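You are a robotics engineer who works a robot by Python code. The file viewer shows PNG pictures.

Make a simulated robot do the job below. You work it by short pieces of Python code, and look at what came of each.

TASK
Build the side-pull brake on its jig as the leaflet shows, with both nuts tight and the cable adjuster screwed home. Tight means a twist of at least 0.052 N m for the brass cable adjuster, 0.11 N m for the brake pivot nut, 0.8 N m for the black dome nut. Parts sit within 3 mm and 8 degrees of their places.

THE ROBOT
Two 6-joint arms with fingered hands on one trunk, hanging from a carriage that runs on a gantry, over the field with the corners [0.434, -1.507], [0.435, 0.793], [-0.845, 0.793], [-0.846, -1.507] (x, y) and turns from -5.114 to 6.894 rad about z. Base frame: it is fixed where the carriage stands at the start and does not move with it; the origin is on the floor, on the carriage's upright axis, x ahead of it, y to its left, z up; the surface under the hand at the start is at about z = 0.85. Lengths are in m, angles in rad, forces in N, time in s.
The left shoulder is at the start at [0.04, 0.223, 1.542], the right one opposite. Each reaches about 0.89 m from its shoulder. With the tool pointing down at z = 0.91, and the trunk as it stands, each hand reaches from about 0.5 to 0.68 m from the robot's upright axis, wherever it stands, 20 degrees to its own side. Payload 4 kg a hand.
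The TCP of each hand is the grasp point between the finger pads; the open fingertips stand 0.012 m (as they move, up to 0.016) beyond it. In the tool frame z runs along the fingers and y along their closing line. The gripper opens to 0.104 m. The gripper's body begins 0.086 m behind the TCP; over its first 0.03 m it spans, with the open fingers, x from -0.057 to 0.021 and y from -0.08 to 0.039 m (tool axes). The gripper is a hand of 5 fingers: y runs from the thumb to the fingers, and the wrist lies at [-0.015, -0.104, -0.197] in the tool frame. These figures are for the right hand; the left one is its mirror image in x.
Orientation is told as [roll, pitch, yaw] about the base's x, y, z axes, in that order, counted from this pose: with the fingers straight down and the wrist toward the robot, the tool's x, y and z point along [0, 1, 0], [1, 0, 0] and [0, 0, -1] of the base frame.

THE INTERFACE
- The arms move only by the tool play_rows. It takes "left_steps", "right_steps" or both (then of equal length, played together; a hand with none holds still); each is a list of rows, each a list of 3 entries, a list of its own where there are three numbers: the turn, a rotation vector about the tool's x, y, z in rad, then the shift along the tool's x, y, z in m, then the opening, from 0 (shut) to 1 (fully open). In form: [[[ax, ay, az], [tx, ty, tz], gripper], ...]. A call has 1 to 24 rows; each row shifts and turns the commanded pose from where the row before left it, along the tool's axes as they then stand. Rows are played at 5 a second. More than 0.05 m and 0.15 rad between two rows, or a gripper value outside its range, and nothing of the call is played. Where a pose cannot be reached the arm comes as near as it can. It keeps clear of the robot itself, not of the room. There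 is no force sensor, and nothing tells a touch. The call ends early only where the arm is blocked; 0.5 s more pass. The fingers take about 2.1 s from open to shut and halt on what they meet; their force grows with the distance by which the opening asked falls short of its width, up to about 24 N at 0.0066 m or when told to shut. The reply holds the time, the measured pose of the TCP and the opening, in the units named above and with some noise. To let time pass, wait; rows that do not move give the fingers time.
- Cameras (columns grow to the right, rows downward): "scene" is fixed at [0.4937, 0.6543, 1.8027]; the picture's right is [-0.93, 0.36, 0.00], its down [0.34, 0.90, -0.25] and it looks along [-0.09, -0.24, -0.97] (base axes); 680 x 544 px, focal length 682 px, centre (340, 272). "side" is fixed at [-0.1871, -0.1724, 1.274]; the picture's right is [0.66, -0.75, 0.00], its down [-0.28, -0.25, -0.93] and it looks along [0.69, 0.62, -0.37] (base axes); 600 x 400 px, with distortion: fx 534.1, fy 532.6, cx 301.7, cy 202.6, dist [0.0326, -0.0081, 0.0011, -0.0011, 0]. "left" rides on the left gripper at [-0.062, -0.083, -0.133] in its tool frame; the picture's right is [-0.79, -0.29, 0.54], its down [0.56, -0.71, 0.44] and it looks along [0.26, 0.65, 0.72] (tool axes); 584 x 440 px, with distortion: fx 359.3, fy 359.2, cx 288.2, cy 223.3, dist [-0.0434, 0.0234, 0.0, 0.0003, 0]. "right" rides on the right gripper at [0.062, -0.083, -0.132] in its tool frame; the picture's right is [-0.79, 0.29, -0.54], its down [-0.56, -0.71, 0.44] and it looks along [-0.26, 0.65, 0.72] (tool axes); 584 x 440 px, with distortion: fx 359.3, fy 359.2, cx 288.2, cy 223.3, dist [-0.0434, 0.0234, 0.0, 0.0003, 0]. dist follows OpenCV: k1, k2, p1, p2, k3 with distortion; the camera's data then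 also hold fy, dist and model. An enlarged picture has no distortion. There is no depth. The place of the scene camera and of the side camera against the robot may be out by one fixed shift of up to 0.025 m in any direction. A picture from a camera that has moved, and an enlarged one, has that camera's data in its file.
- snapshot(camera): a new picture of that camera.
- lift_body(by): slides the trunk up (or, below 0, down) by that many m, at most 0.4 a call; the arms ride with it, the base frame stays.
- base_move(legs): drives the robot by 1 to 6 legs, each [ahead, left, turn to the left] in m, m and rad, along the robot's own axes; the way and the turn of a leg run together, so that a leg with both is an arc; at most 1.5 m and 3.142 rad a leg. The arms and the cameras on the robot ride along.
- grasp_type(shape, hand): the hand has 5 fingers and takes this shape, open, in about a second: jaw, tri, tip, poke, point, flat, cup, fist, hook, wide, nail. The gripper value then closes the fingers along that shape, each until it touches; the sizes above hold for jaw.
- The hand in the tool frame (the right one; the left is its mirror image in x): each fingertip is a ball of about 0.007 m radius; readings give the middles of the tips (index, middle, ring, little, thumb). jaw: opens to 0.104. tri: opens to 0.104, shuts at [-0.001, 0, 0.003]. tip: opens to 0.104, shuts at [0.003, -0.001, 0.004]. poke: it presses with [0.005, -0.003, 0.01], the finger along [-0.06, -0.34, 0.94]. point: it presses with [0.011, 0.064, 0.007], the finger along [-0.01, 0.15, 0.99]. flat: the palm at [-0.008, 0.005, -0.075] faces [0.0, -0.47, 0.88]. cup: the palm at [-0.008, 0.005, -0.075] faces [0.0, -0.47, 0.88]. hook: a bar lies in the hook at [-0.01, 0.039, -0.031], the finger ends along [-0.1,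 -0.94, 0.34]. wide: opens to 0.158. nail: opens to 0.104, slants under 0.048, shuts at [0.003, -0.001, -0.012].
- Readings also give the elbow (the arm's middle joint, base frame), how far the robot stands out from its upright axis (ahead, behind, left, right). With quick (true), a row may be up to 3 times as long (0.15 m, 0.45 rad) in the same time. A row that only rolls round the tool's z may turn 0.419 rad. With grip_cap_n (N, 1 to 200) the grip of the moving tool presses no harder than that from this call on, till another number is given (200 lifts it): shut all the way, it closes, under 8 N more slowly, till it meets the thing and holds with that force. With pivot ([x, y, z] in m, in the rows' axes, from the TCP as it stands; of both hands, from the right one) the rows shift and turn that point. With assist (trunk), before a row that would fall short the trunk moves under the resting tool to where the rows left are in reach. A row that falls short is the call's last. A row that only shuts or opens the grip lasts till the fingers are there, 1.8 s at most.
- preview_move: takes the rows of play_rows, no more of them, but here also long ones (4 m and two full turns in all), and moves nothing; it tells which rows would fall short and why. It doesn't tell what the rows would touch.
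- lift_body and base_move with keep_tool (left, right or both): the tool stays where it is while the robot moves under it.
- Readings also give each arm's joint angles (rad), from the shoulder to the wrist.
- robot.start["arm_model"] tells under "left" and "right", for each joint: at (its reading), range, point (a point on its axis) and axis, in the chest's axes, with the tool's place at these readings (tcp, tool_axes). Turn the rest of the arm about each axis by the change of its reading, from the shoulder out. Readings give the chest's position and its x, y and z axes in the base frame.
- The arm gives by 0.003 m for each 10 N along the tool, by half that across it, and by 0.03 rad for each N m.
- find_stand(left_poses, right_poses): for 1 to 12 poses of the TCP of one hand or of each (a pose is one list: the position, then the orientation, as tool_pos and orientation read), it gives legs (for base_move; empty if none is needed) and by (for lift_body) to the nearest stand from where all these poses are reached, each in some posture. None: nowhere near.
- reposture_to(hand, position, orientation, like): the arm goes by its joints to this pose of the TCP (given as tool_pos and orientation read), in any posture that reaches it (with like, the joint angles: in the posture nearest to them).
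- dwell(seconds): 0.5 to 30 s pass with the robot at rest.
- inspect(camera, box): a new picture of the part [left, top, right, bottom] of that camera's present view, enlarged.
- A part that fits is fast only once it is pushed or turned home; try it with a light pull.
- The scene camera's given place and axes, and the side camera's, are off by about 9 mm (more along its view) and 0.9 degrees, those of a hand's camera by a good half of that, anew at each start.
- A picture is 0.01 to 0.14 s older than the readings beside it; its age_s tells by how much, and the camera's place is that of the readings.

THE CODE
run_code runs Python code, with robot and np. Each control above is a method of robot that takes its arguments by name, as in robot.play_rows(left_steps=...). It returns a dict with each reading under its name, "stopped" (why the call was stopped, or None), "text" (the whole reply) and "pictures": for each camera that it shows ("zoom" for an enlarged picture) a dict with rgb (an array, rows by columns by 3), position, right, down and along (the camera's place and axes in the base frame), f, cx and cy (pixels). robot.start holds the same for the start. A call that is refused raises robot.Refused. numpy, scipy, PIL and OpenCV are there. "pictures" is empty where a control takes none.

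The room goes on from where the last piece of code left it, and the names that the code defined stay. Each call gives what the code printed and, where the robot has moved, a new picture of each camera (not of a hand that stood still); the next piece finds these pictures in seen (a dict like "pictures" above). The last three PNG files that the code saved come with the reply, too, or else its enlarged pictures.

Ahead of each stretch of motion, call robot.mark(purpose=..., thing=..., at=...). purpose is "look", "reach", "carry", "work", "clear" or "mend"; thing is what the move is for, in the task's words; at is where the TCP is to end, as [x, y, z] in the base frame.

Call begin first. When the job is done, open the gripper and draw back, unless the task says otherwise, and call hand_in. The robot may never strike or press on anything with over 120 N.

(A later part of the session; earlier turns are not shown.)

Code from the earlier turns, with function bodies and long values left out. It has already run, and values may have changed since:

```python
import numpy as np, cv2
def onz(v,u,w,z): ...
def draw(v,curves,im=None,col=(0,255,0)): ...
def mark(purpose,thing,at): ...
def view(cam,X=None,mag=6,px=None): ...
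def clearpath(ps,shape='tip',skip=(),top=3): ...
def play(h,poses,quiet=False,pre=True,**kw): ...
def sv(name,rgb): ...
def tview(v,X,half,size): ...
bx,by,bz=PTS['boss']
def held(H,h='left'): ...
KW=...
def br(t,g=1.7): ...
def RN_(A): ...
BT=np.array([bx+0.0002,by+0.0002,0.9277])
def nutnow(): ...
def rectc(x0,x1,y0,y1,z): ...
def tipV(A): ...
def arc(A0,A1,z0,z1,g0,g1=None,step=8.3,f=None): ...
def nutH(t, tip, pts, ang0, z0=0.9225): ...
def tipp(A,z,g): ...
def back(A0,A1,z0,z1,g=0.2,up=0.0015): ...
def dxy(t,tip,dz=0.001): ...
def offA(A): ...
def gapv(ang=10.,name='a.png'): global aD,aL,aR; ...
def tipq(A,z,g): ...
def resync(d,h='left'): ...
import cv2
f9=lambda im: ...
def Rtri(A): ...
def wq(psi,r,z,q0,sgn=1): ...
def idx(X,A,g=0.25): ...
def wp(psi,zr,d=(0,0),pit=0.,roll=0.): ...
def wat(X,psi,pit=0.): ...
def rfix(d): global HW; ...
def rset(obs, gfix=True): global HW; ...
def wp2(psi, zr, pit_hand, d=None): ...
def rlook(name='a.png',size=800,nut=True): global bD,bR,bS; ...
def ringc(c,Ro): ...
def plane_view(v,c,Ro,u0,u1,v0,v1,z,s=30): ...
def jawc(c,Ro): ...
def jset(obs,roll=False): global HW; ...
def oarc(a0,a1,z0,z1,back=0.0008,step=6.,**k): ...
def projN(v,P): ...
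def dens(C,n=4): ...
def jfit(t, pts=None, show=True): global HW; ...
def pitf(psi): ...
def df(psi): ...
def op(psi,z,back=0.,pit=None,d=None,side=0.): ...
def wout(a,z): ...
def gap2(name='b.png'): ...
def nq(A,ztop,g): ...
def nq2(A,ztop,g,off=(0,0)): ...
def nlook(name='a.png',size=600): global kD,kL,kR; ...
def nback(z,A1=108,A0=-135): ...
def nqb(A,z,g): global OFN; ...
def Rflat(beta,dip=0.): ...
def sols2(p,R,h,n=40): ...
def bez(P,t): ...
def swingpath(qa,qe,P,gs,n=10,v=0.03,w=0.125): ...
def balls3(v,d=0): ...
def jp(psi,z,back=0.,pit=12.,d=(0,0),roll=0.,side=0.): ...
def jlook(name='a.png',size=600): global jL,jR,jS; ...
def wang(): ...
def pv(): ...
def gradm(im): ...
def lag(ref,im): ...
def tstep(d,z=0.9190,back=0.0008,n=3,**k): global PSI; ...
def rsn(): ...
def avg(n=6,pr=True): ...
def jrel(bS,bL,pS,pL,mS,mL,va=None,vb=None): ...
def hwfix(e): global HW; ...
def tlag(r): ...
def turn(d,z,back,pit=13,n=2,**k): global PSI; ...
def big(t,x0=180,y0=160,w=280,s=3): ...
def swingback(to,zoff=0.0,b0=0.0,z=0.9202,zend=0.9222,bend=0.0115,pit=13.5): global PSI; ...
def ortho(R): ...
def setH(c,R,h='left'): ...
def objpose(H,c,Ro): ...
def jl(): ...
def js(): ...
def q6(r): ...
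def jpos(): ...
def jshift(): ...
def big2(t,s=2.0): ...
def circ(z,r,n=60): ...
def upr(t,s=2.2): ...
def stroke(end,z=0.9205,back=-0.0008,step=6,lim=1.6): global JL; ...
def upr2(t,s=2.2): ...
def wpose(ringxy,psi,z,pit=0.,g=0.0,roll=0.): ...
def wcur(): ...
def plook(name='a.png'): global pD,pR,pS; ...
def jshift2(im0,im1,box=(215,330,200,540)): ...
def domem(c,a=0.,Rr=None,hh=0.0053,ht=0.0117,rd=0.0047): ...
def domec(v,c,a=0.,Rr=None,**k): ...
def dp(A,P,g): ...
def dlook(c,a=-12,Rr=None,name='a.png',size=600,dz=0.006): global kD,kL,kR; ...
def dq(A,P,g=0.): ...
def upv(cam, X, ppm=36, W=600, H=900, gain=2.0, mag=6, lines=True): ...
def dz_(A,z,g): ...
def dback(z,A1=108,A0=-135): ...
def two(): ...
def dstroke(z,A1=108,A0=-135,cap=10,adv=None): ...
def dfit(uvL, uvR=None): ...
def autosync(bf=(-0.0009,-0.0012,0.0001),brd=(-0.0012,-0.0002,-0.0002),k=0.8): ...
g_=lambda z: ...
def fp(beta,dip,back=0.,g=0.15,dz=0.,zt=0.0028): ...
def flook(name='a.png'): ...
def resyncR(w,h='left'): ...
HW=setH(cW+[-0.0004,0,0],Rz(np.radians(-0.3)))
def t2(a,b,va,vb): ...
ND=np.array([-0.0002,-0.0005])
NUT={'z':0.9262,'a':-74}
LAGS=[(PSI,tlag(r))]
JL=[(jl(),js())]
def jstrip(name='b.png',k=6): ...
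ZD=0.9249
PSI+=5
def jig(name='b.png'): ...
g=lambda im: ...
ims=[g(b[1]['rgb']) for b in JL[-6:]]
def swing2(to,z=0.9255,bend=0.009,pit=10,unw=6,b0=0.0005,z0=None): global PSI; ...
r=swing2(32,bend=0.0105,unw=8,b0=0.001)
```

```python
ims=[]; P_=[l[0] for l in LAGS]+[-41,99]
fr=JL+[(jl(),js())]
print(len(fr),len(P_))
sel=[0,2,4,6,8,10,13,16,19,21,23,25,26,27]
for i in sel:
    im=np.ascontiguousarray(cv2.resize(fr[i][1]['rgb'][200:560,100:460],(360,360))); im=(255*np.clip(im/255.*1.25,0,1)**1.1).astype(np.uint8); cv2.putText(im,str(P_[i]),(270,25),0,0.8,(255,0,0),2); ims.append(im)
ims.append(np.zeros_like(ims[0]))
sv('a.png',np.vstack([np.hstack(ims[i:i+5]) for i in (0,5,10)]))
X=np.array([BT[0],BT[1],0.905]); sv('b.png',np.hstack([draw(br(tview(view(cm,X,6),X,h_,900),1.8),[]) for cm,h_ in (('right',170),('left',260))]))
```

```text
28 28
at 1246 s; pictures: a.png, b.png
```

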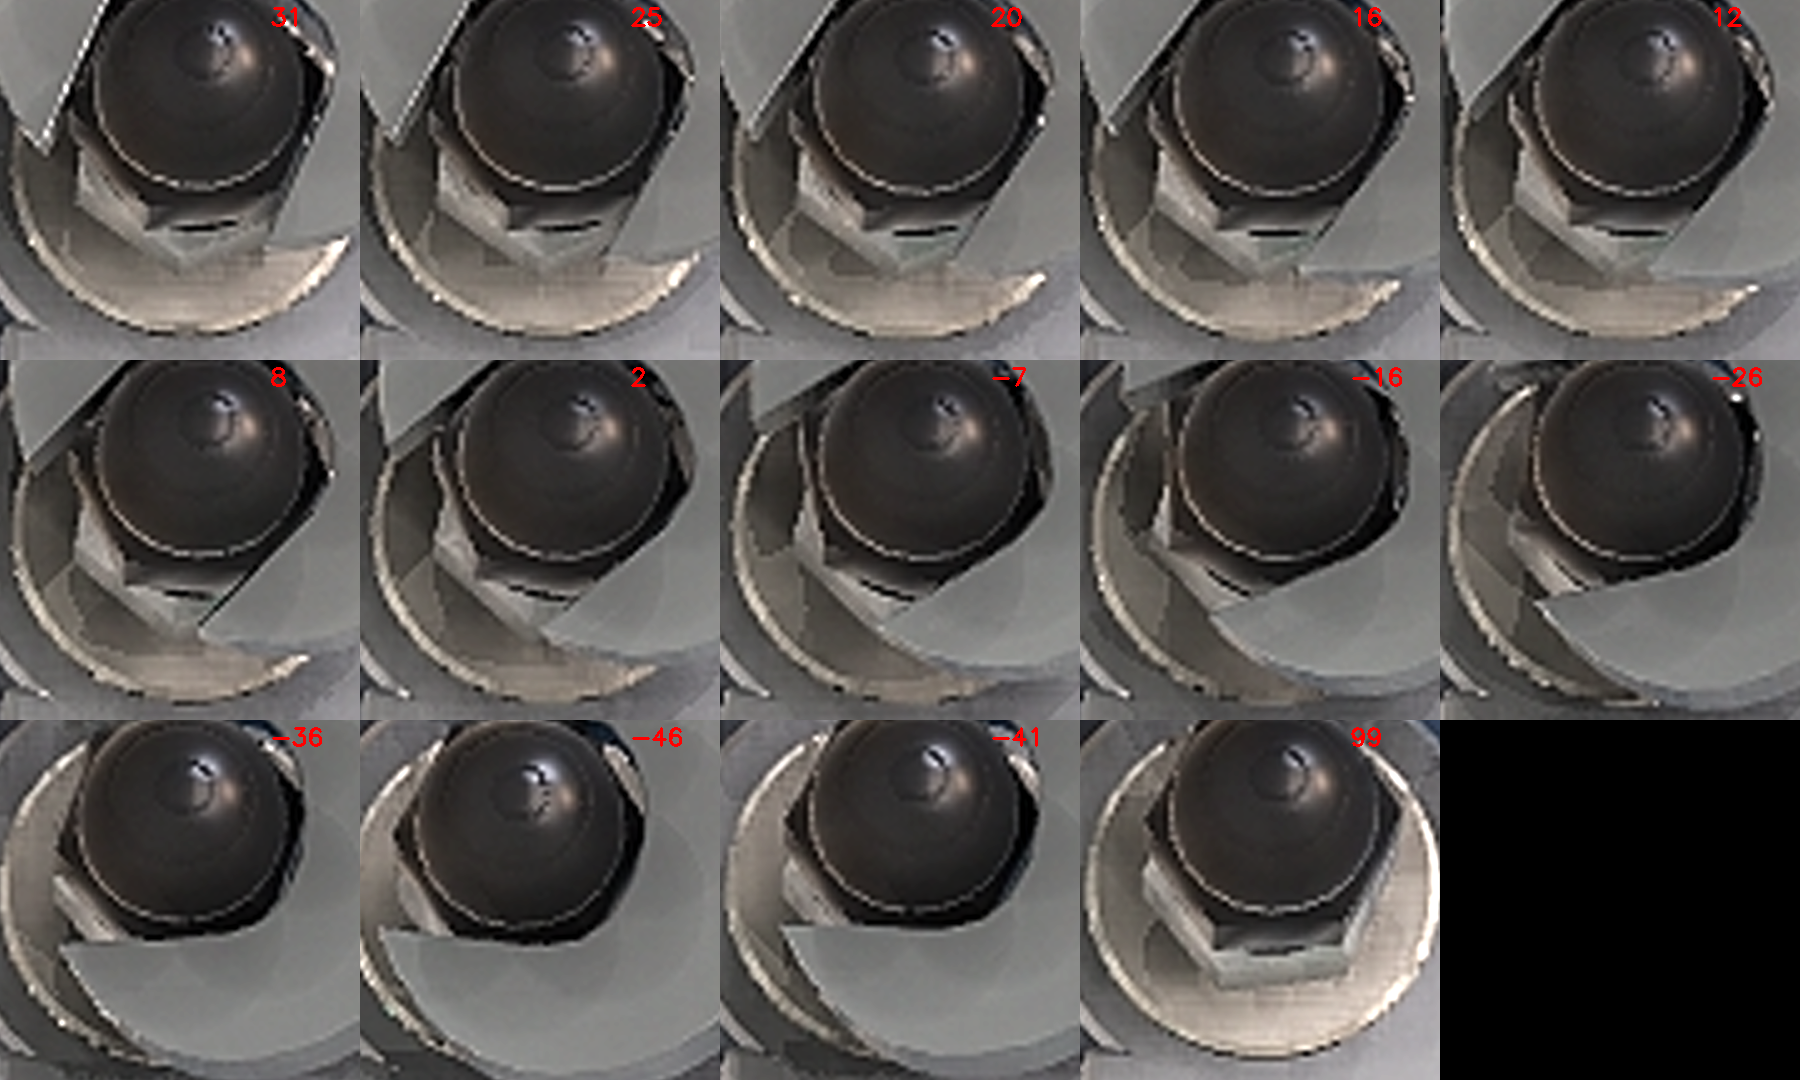

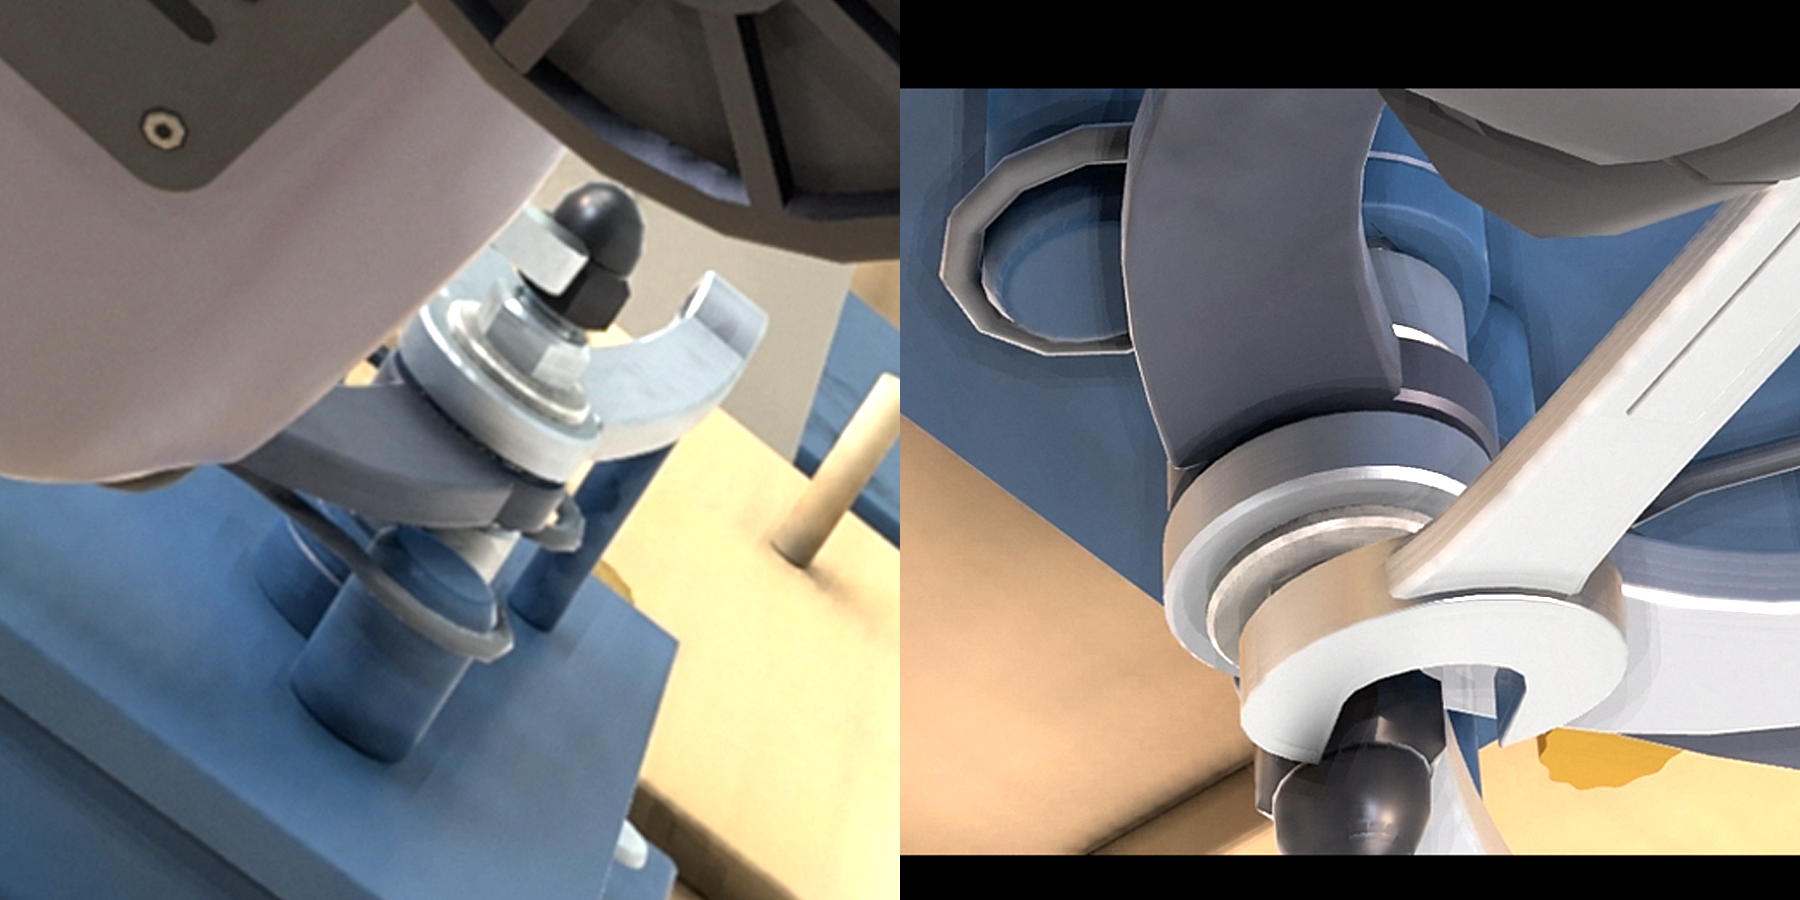

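```python
a=robot.inspect(camera='side',box=[262,72,372,145])['pictures']['zoom']['rgb']
b=robot.inspect(camera='scene',box=[130,385,240,520])['pictures']['zoom']['rgb']
sv('a.png',cv2.resize(a,None,fx=2.4,fy=2.4,interpolation=cv2.INTER_CUBIC))
sv('b.png',cv2.resize(np.ascontiguousarray(np.rot90(b,-1)),None,fx=2.2,fy=2.2,interpolation=cv2.INTER_CUBIC))
print(seen.keys())
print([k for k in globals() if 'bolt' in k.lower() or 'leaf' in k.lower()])
```

```text
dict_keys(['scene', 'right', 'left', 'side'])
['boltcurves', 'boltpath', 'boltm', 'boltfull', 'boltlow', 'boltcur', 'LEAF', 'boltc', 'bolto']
at 1246 s; pictures: a.png, b.png
```

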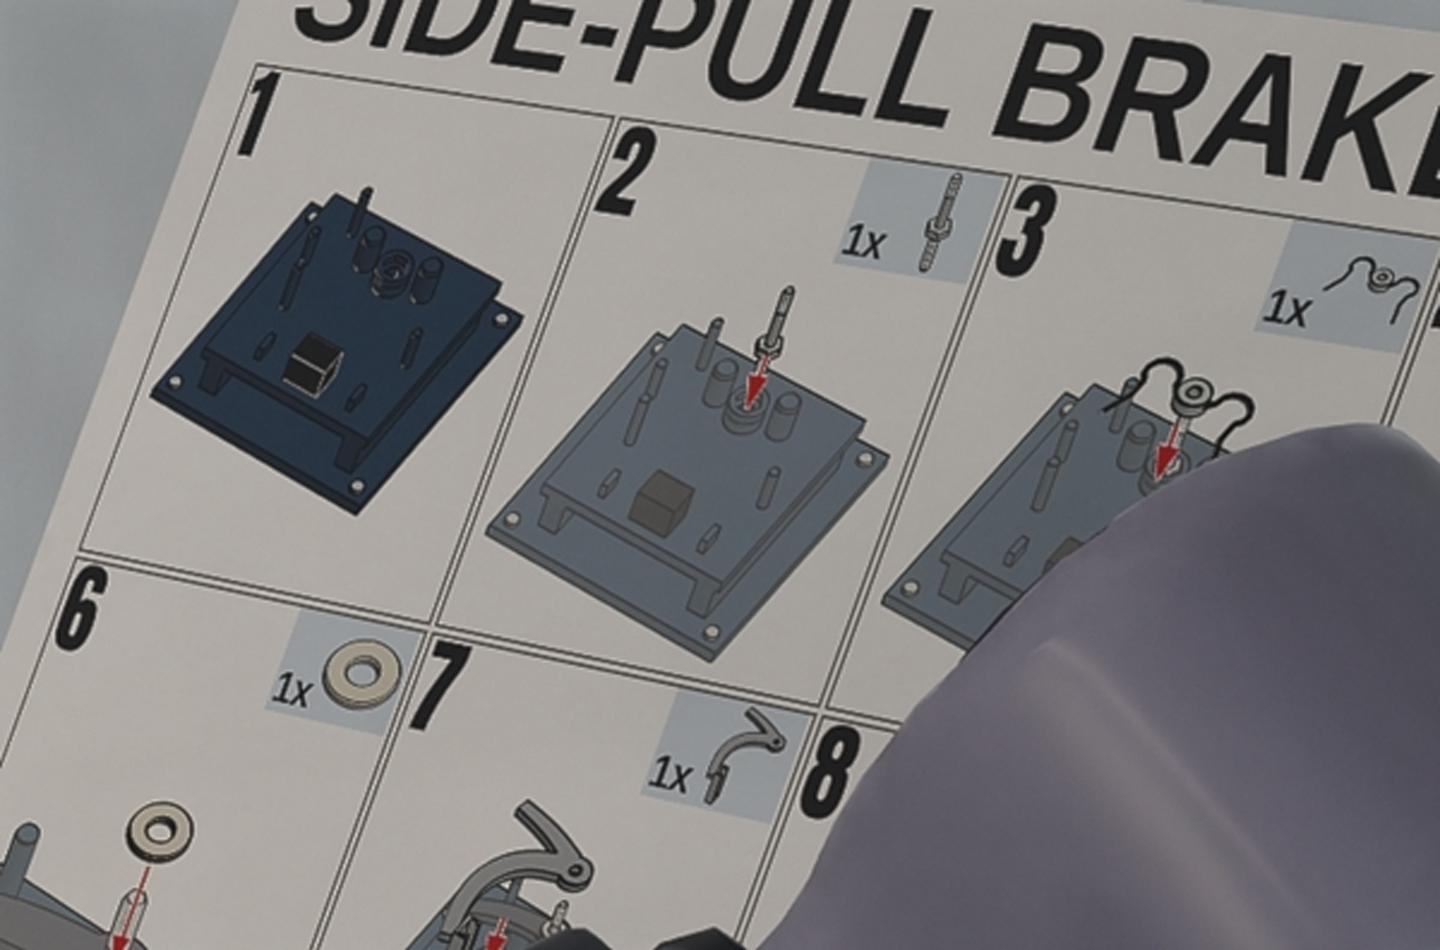

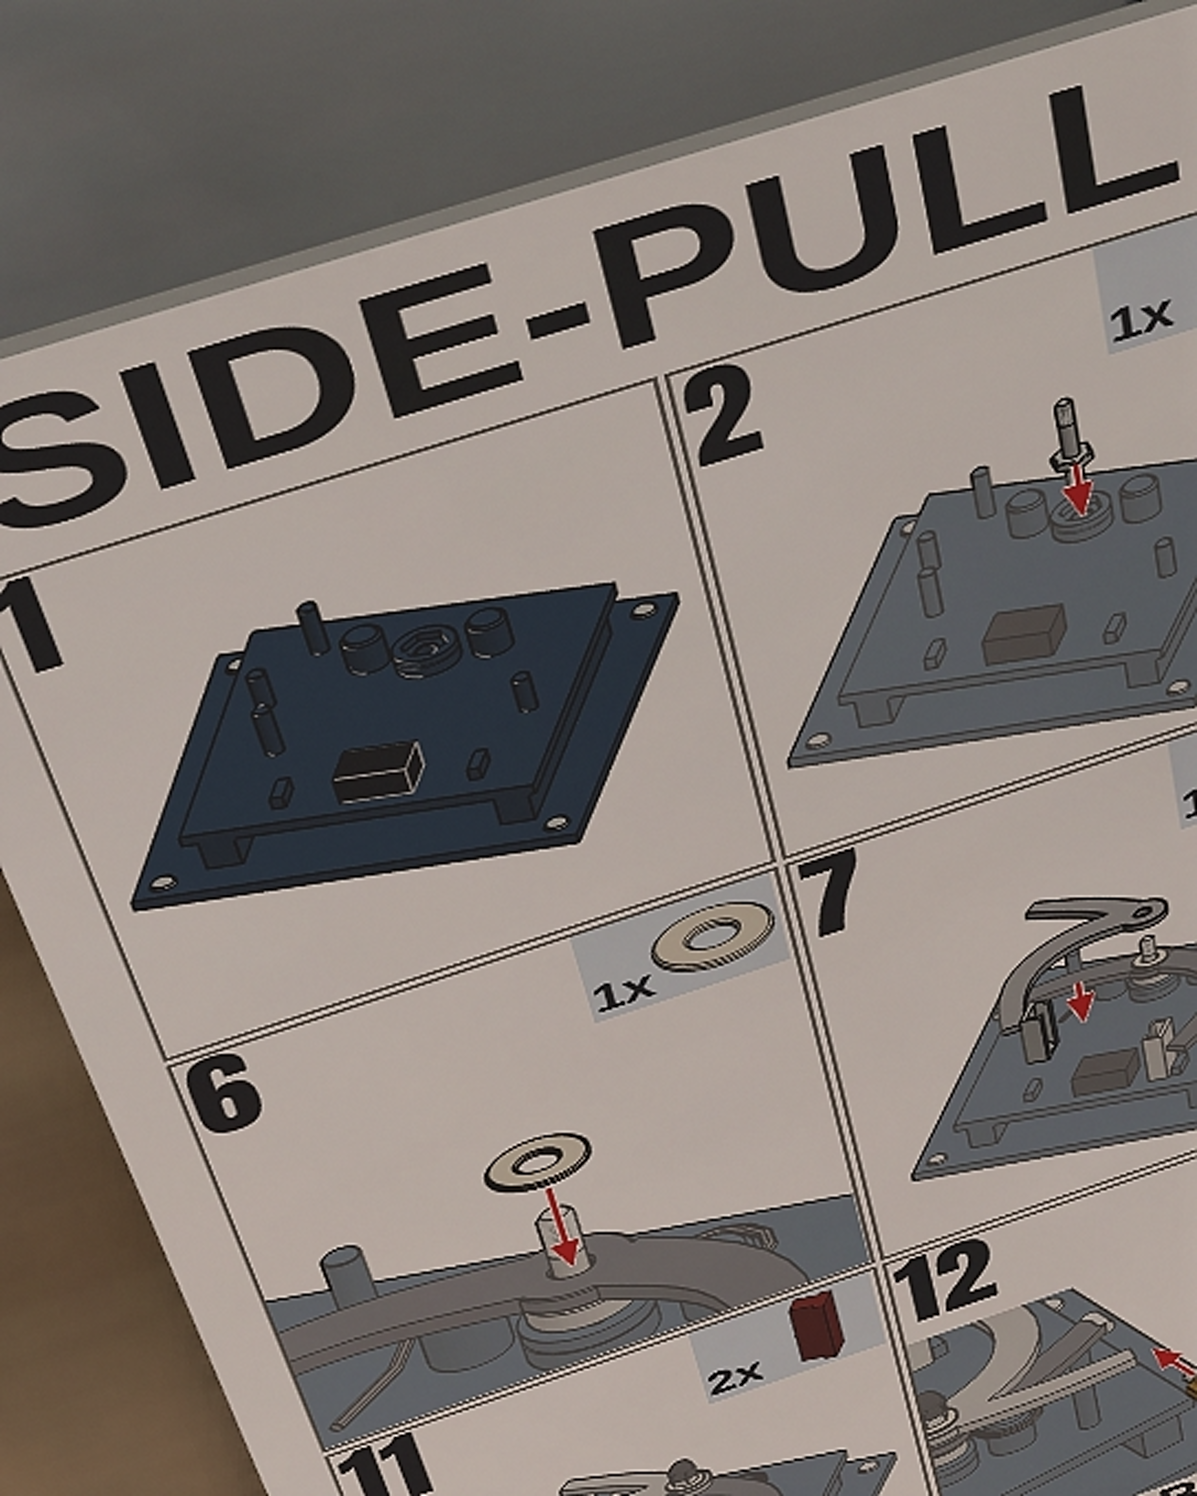

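```python
REF={'S':jS,'L':jL,'R':jR}
ND=ND+[0.00037,0.00018]; NUT['a']=-79
print('apex',t2((272,352),(268,572),jS,jL),'tm',t2((247,300),(217,410),jS,jL),t2((247,300),(383,305),jS,jR),'tp',t2((393,356),(443,388),jS,jL))
c,Ro=held(HW); print(c+Ro@KW['tm'],c+Ro@KW['tp'])
def jfix(tmS,tpS,tmL,tpL,dz=-0.0006):
    c,Ro=held(HW); z=np.mean([t2(tmS,tmL,jS,jL)[2]-(c+Ro@KW['tm'])[2],t2(tpS,tpL,jS,jL)[2]-(c+Ro@KW['tp'])[2]])+dz
    e=np.mean([np.array(onz(jS,*u,(c+Ro@KW[k])[2]+z))-(c+Ro@KW[k]) for u,k in ((tmS,'tm'),(tpS,'tp'))],0); print('e',(e*1e3).round(1)); hwfix(e); return e
jfix((247,300),(393,356),(217,410),(443,388))
ps=[jp(a,0.9260,back=b,pit=10) for a,b in ((30,0.0105),(28,0.0098),(26,0.009),(26,0.0078),(26,0.0078))]
print(clearpath(ps,'tri',skip=('wrench','ring','dome','bolt')))
r=play('left',ps); PSI=26; jlook('a.png')
```

```text
apex [0.3949 0.4618 0.9355] tm [0.3943 0.4566 0.9299] [0.3949 0.4567 0.9302] tp [0.3863 0.4639 0.9297]
[0.395  0.4545 0.9269] [0.3871 0.4618 0.9269]
e [-1.1  2.1  2.3]
[(15.6, 'middle', 'hD', 3), (20.7, 'middle', 'dk7', 3), (23.7, 'middle', 'dk6', 3)]
left592 t 1246.8 cmd [0.2972 0.4092 0.9439] rpy [ -40.7   73.4 -122.8] w 0.0 | read-cmd [-2.6 -1.   0.4] fk-cmd [-1.4 -3.1  1. ] rot [ 3.  3. -1.]
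at 1247 s; pictures: scene, left, side, a.png
```

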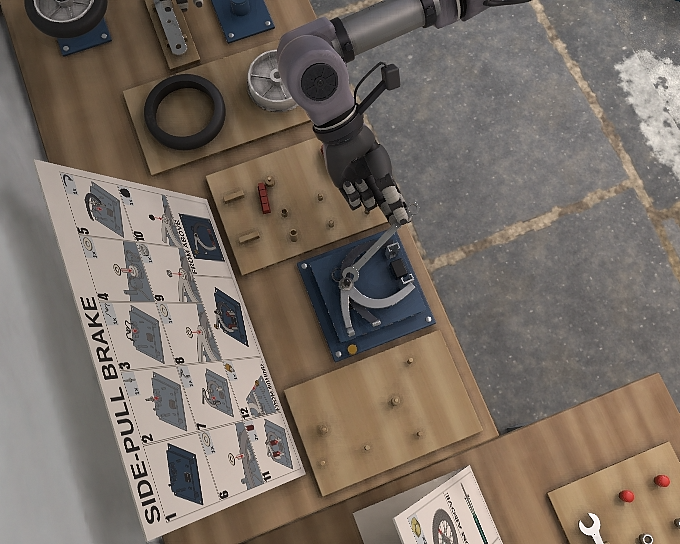

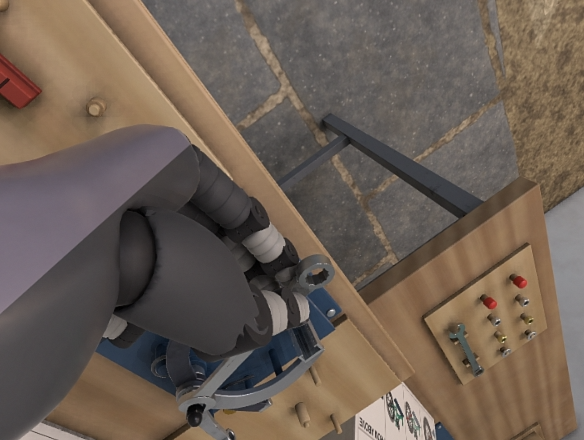

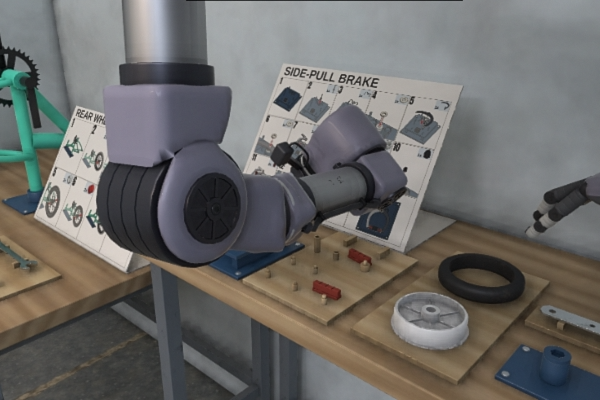

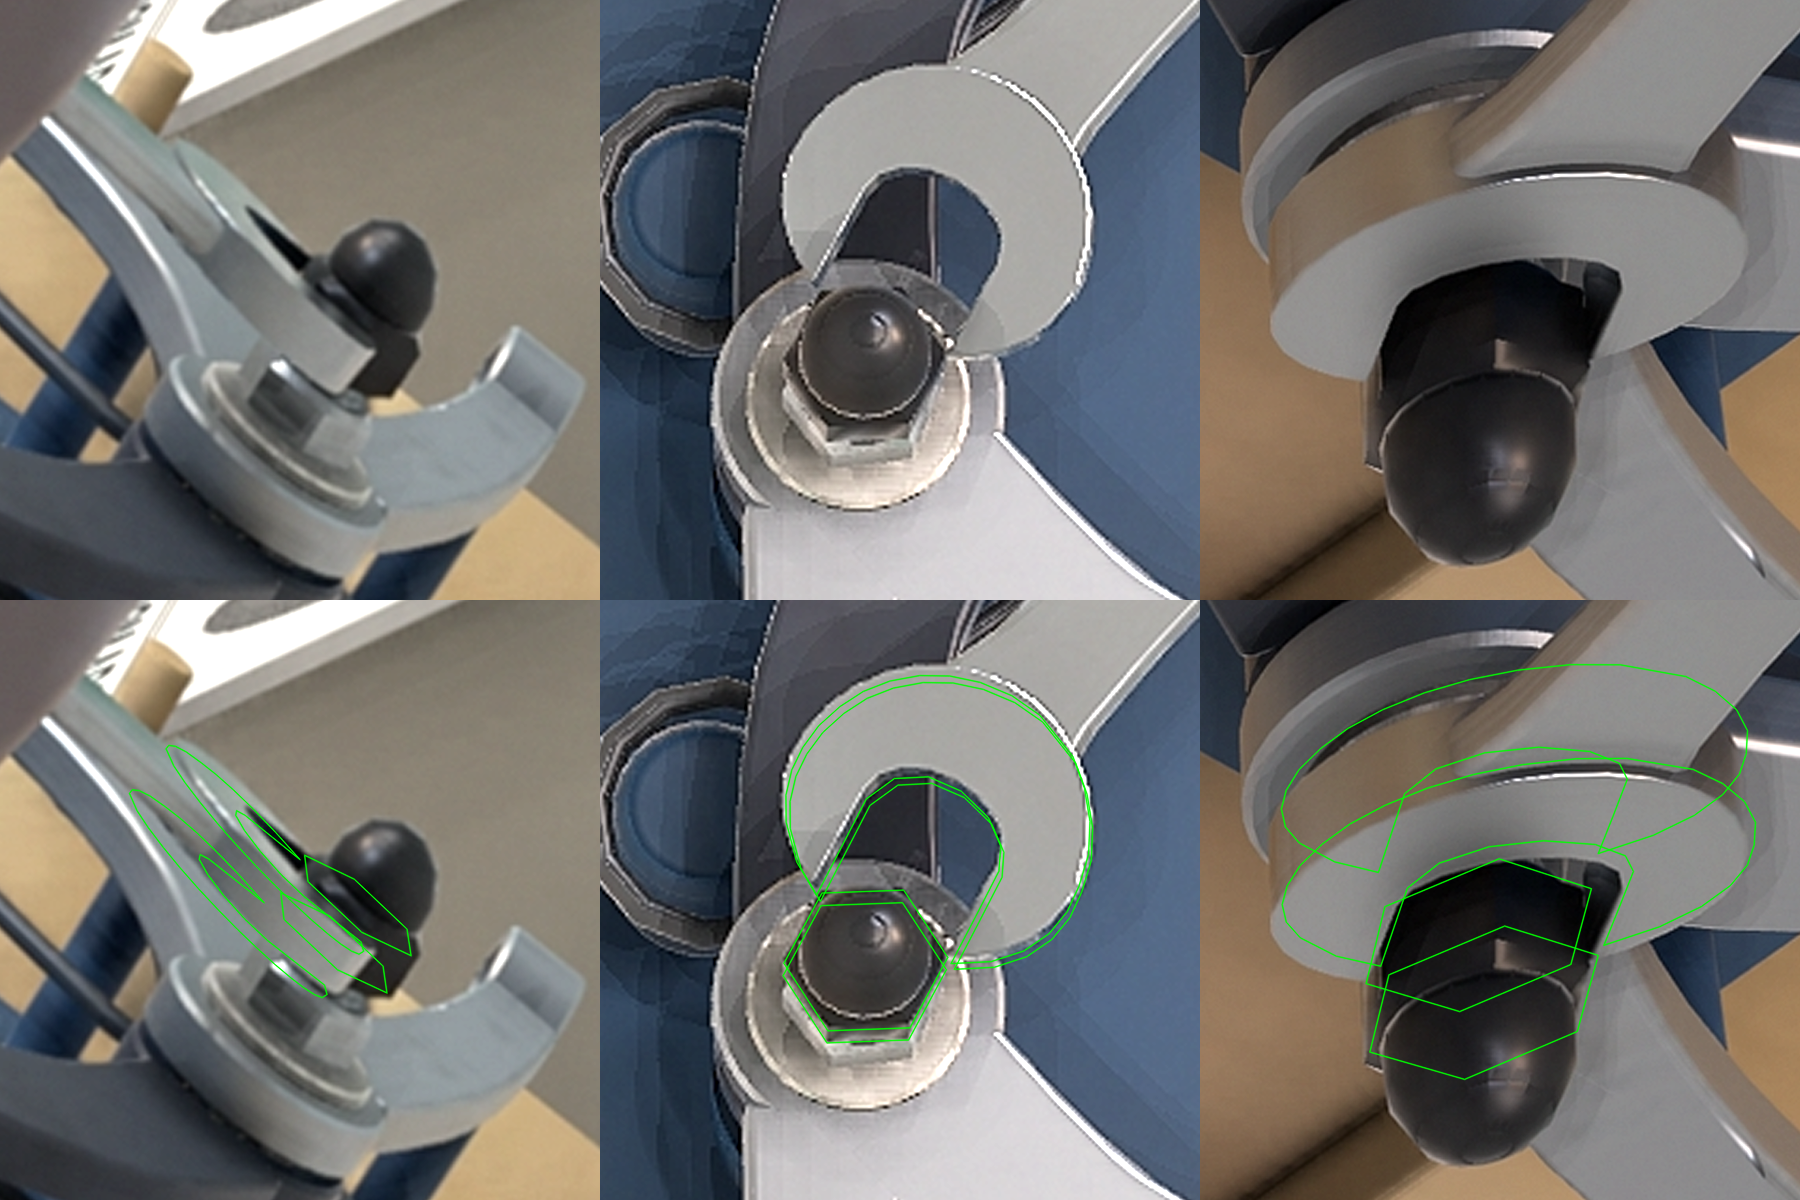

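```python
hwfix(np.array([-0.0001,-0.0007,0.0006]))
def dshift(t):
    g0=cv2.cvtColor(D0,cv2.COLOR_RGB2GRAY).astype(np.float32); g1=cv2.cvtColor(t['rgb'],cv2.COLOR_RGB2GRAY).astype(np.float32)
    Tm=g0[215:385,215:385]; cc=cv2.matchTemplate(g1,Tm,cv2.TM_CCOEFF_NORMED); _,mx,_,lc=cv2.minMaxLoc(cc)
    u,w=(lc[0]-215)/22.6,(lc[1]-215)/22.6
    return np.round([-0.93*u+0.34*w,0.36*u+0.9*w,mx],2)
D0=js()['rgb']
ZD=0.9258
r=play('left',[jp(26,ZD,back=b,pit=10) for b in (0.0065,0.005,0.003,0.001,-0.0002,-0.0002)],True)
LAGS=[(PSI,tlag(r))]; print(LAGS); J0=jl()['rgb']; JL=[(jl(),js())]; print(dshift(JL[-1][1]))
def dstr(steps,z=None,back=-0.0002,lim=(3.0,4.6,4.0),tilt=0.8):
    for d in steps:
        L=turn(d,ZD if z is None else z,back,pit=10); s=jshift(); JL.append((jl(),js())); m=dshift(JL[-1][1]); print('   ',s,'dome',m)
        if L[0]>lim[0] or L[1]>lim[1] or s[0]>lim[2] or np.hypot(*m[:2])>tilt: print('stop'); break
dstr((7,4,4,5,5,5))
jlook('a.png'); jstrip(k=7)
```

```text
[(26, array([-1.6,  0.1, -1.5,  0.3]))]
[0.   0.   0.96]
psi 19 lag fk,read | in, z [-0.1 -0.3 -1.   0.7]
    (0.7, 0.0, 0.94) dome [-0.04  0.15  0.9 ]
psi 15 lag fk,read | in, z [ 0.   0.5 -1.4 -0.4]
    (1.17, 0.7, 0.92) dome [-0.09  0.26  0.92]
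psi 11 lag fk,read | in, z [ 0.5  1.6 -1.   0.2]
    (1.29, 0.78, 0.9) dome [-0.17  0.29  0.9 ]
psi 6 lag fk,read | in, z [ 1.5  1.5 -1.  -0.1]
    (1.76, 1.02, 0.88) dome [-0.3   0.34  0.89]
psi 1 lag fk,read | in, z [ 2.2  3.7 -2.1  0.4]
    (2.42, 0.16, 0.84) dome [-0.22  0.41  0.84]
psi -4 lag fk,read | in, z [ 1.7  2.5 -2.2  0.9]
    (2.42, 0.39, 0.81) dome [-0.28  0.52  0.84]
scaled b.png 0.9047619047619048
at 1253 s; pictures: scene, left, side, a.png, b.png
```

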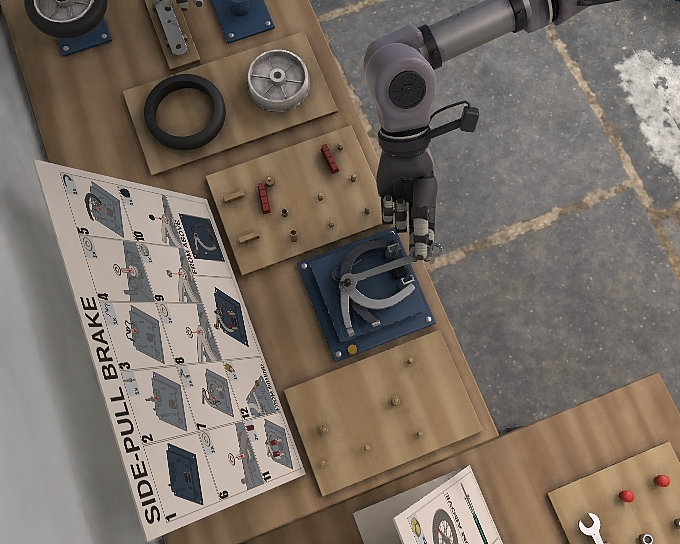

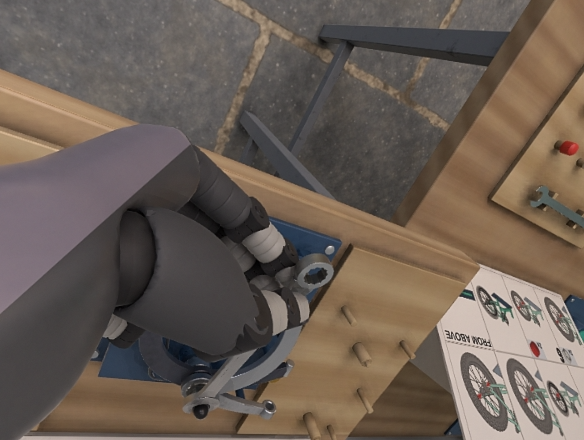

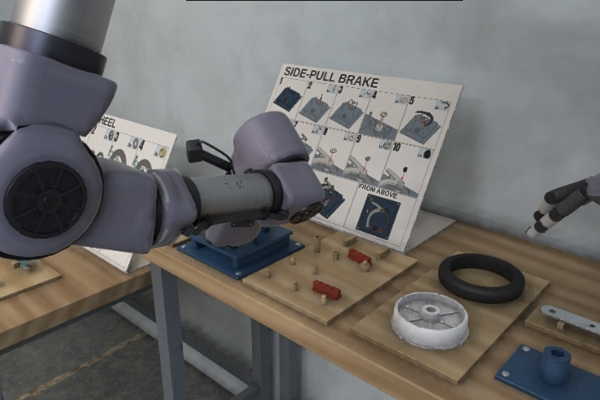

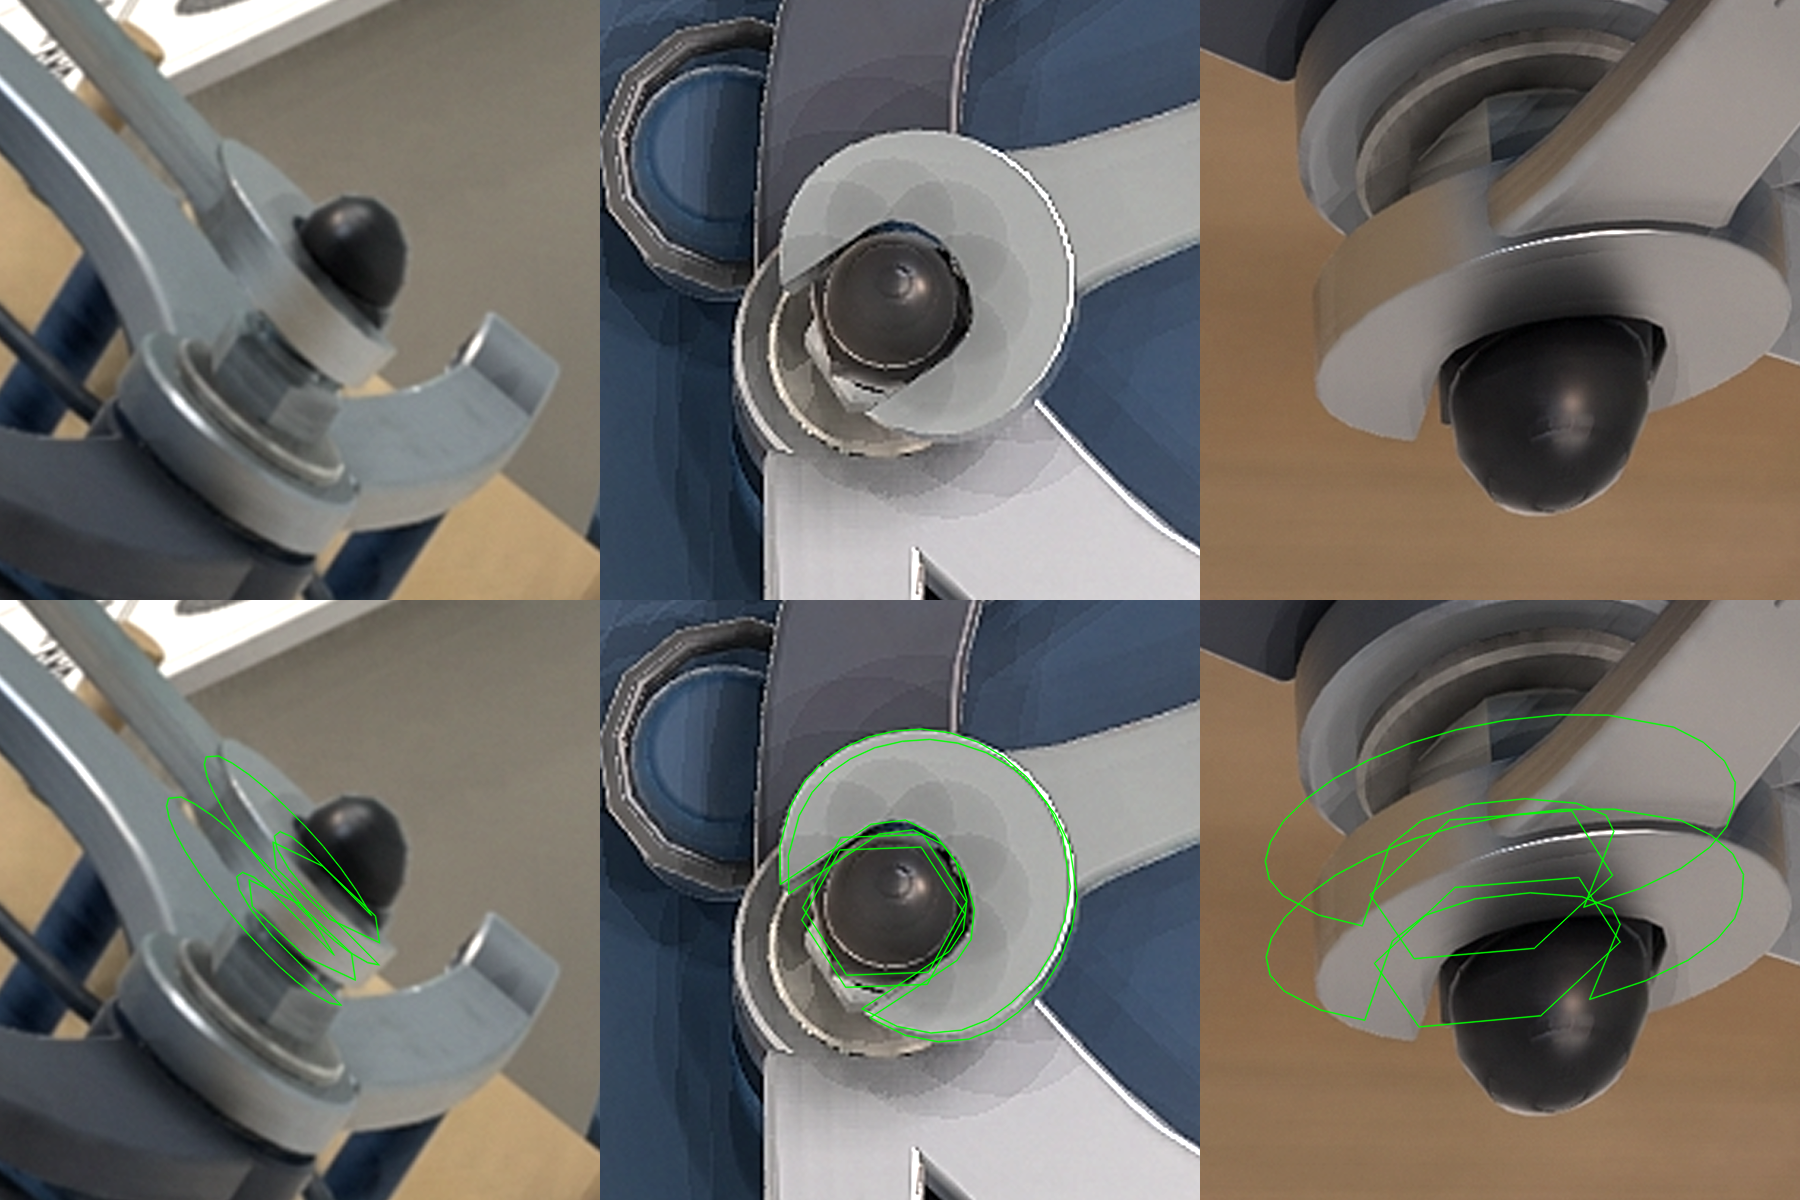

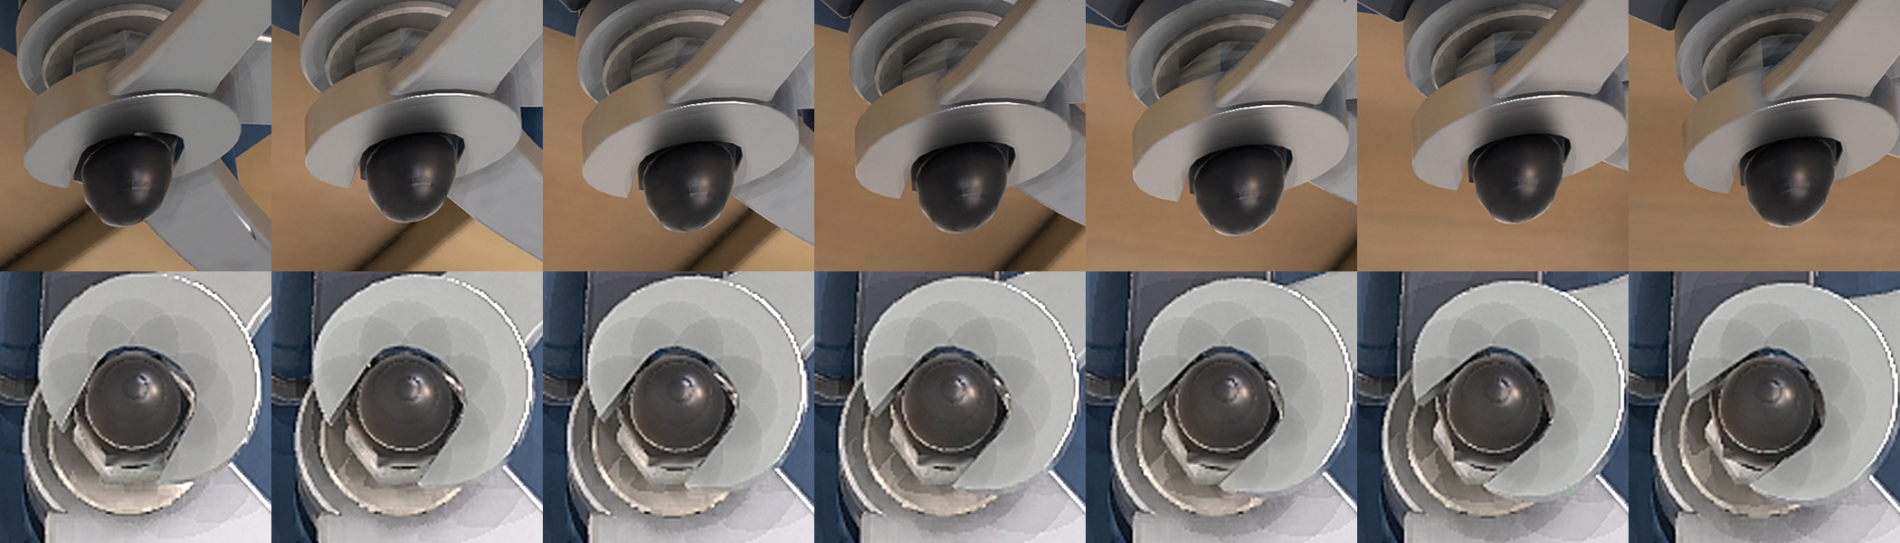

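```python
def pstrip(name='a.png',k=8):
    ims=[]; P_=[l[0] for l in LAGS][-k:]
    for p_,b in zip(P_,JL[-k:]):
        im=np.ascontiguousarray(cv2.resize(b[1]['rgb'][140:540,100:500],(450,450),interpolation=cv2.INTER_CUBIC)); im=(255*np.clip(im/255.*1.5,0,1)**0.9).astype(np.uint8); cv2.putText(im,str(p_),(370,25),0,0.8,(255,0,0),2)
        for y in range(0,450,50): cv2.line(im,(0,y),(8,y),(255,0,0),1)
        ims.append(im)
    while len(ims)%4: ims.append(np.zeros_like(ims[0]))
    sv(name,np.vstack([np.hstack(ims[i:i+4]) for i in range(0,len(ims),4)]))
pstrip()
X=np.array([BT[0],BT[1],0.905]); sv('b.png',np.hstack([draw(br(tview(view(cm,X,6),X,h_,900),1.8),[]) for cm,h_ in (('right',170),('left',260))]))
```

```text
at 1253 s; pictures: a.png, b.png
```

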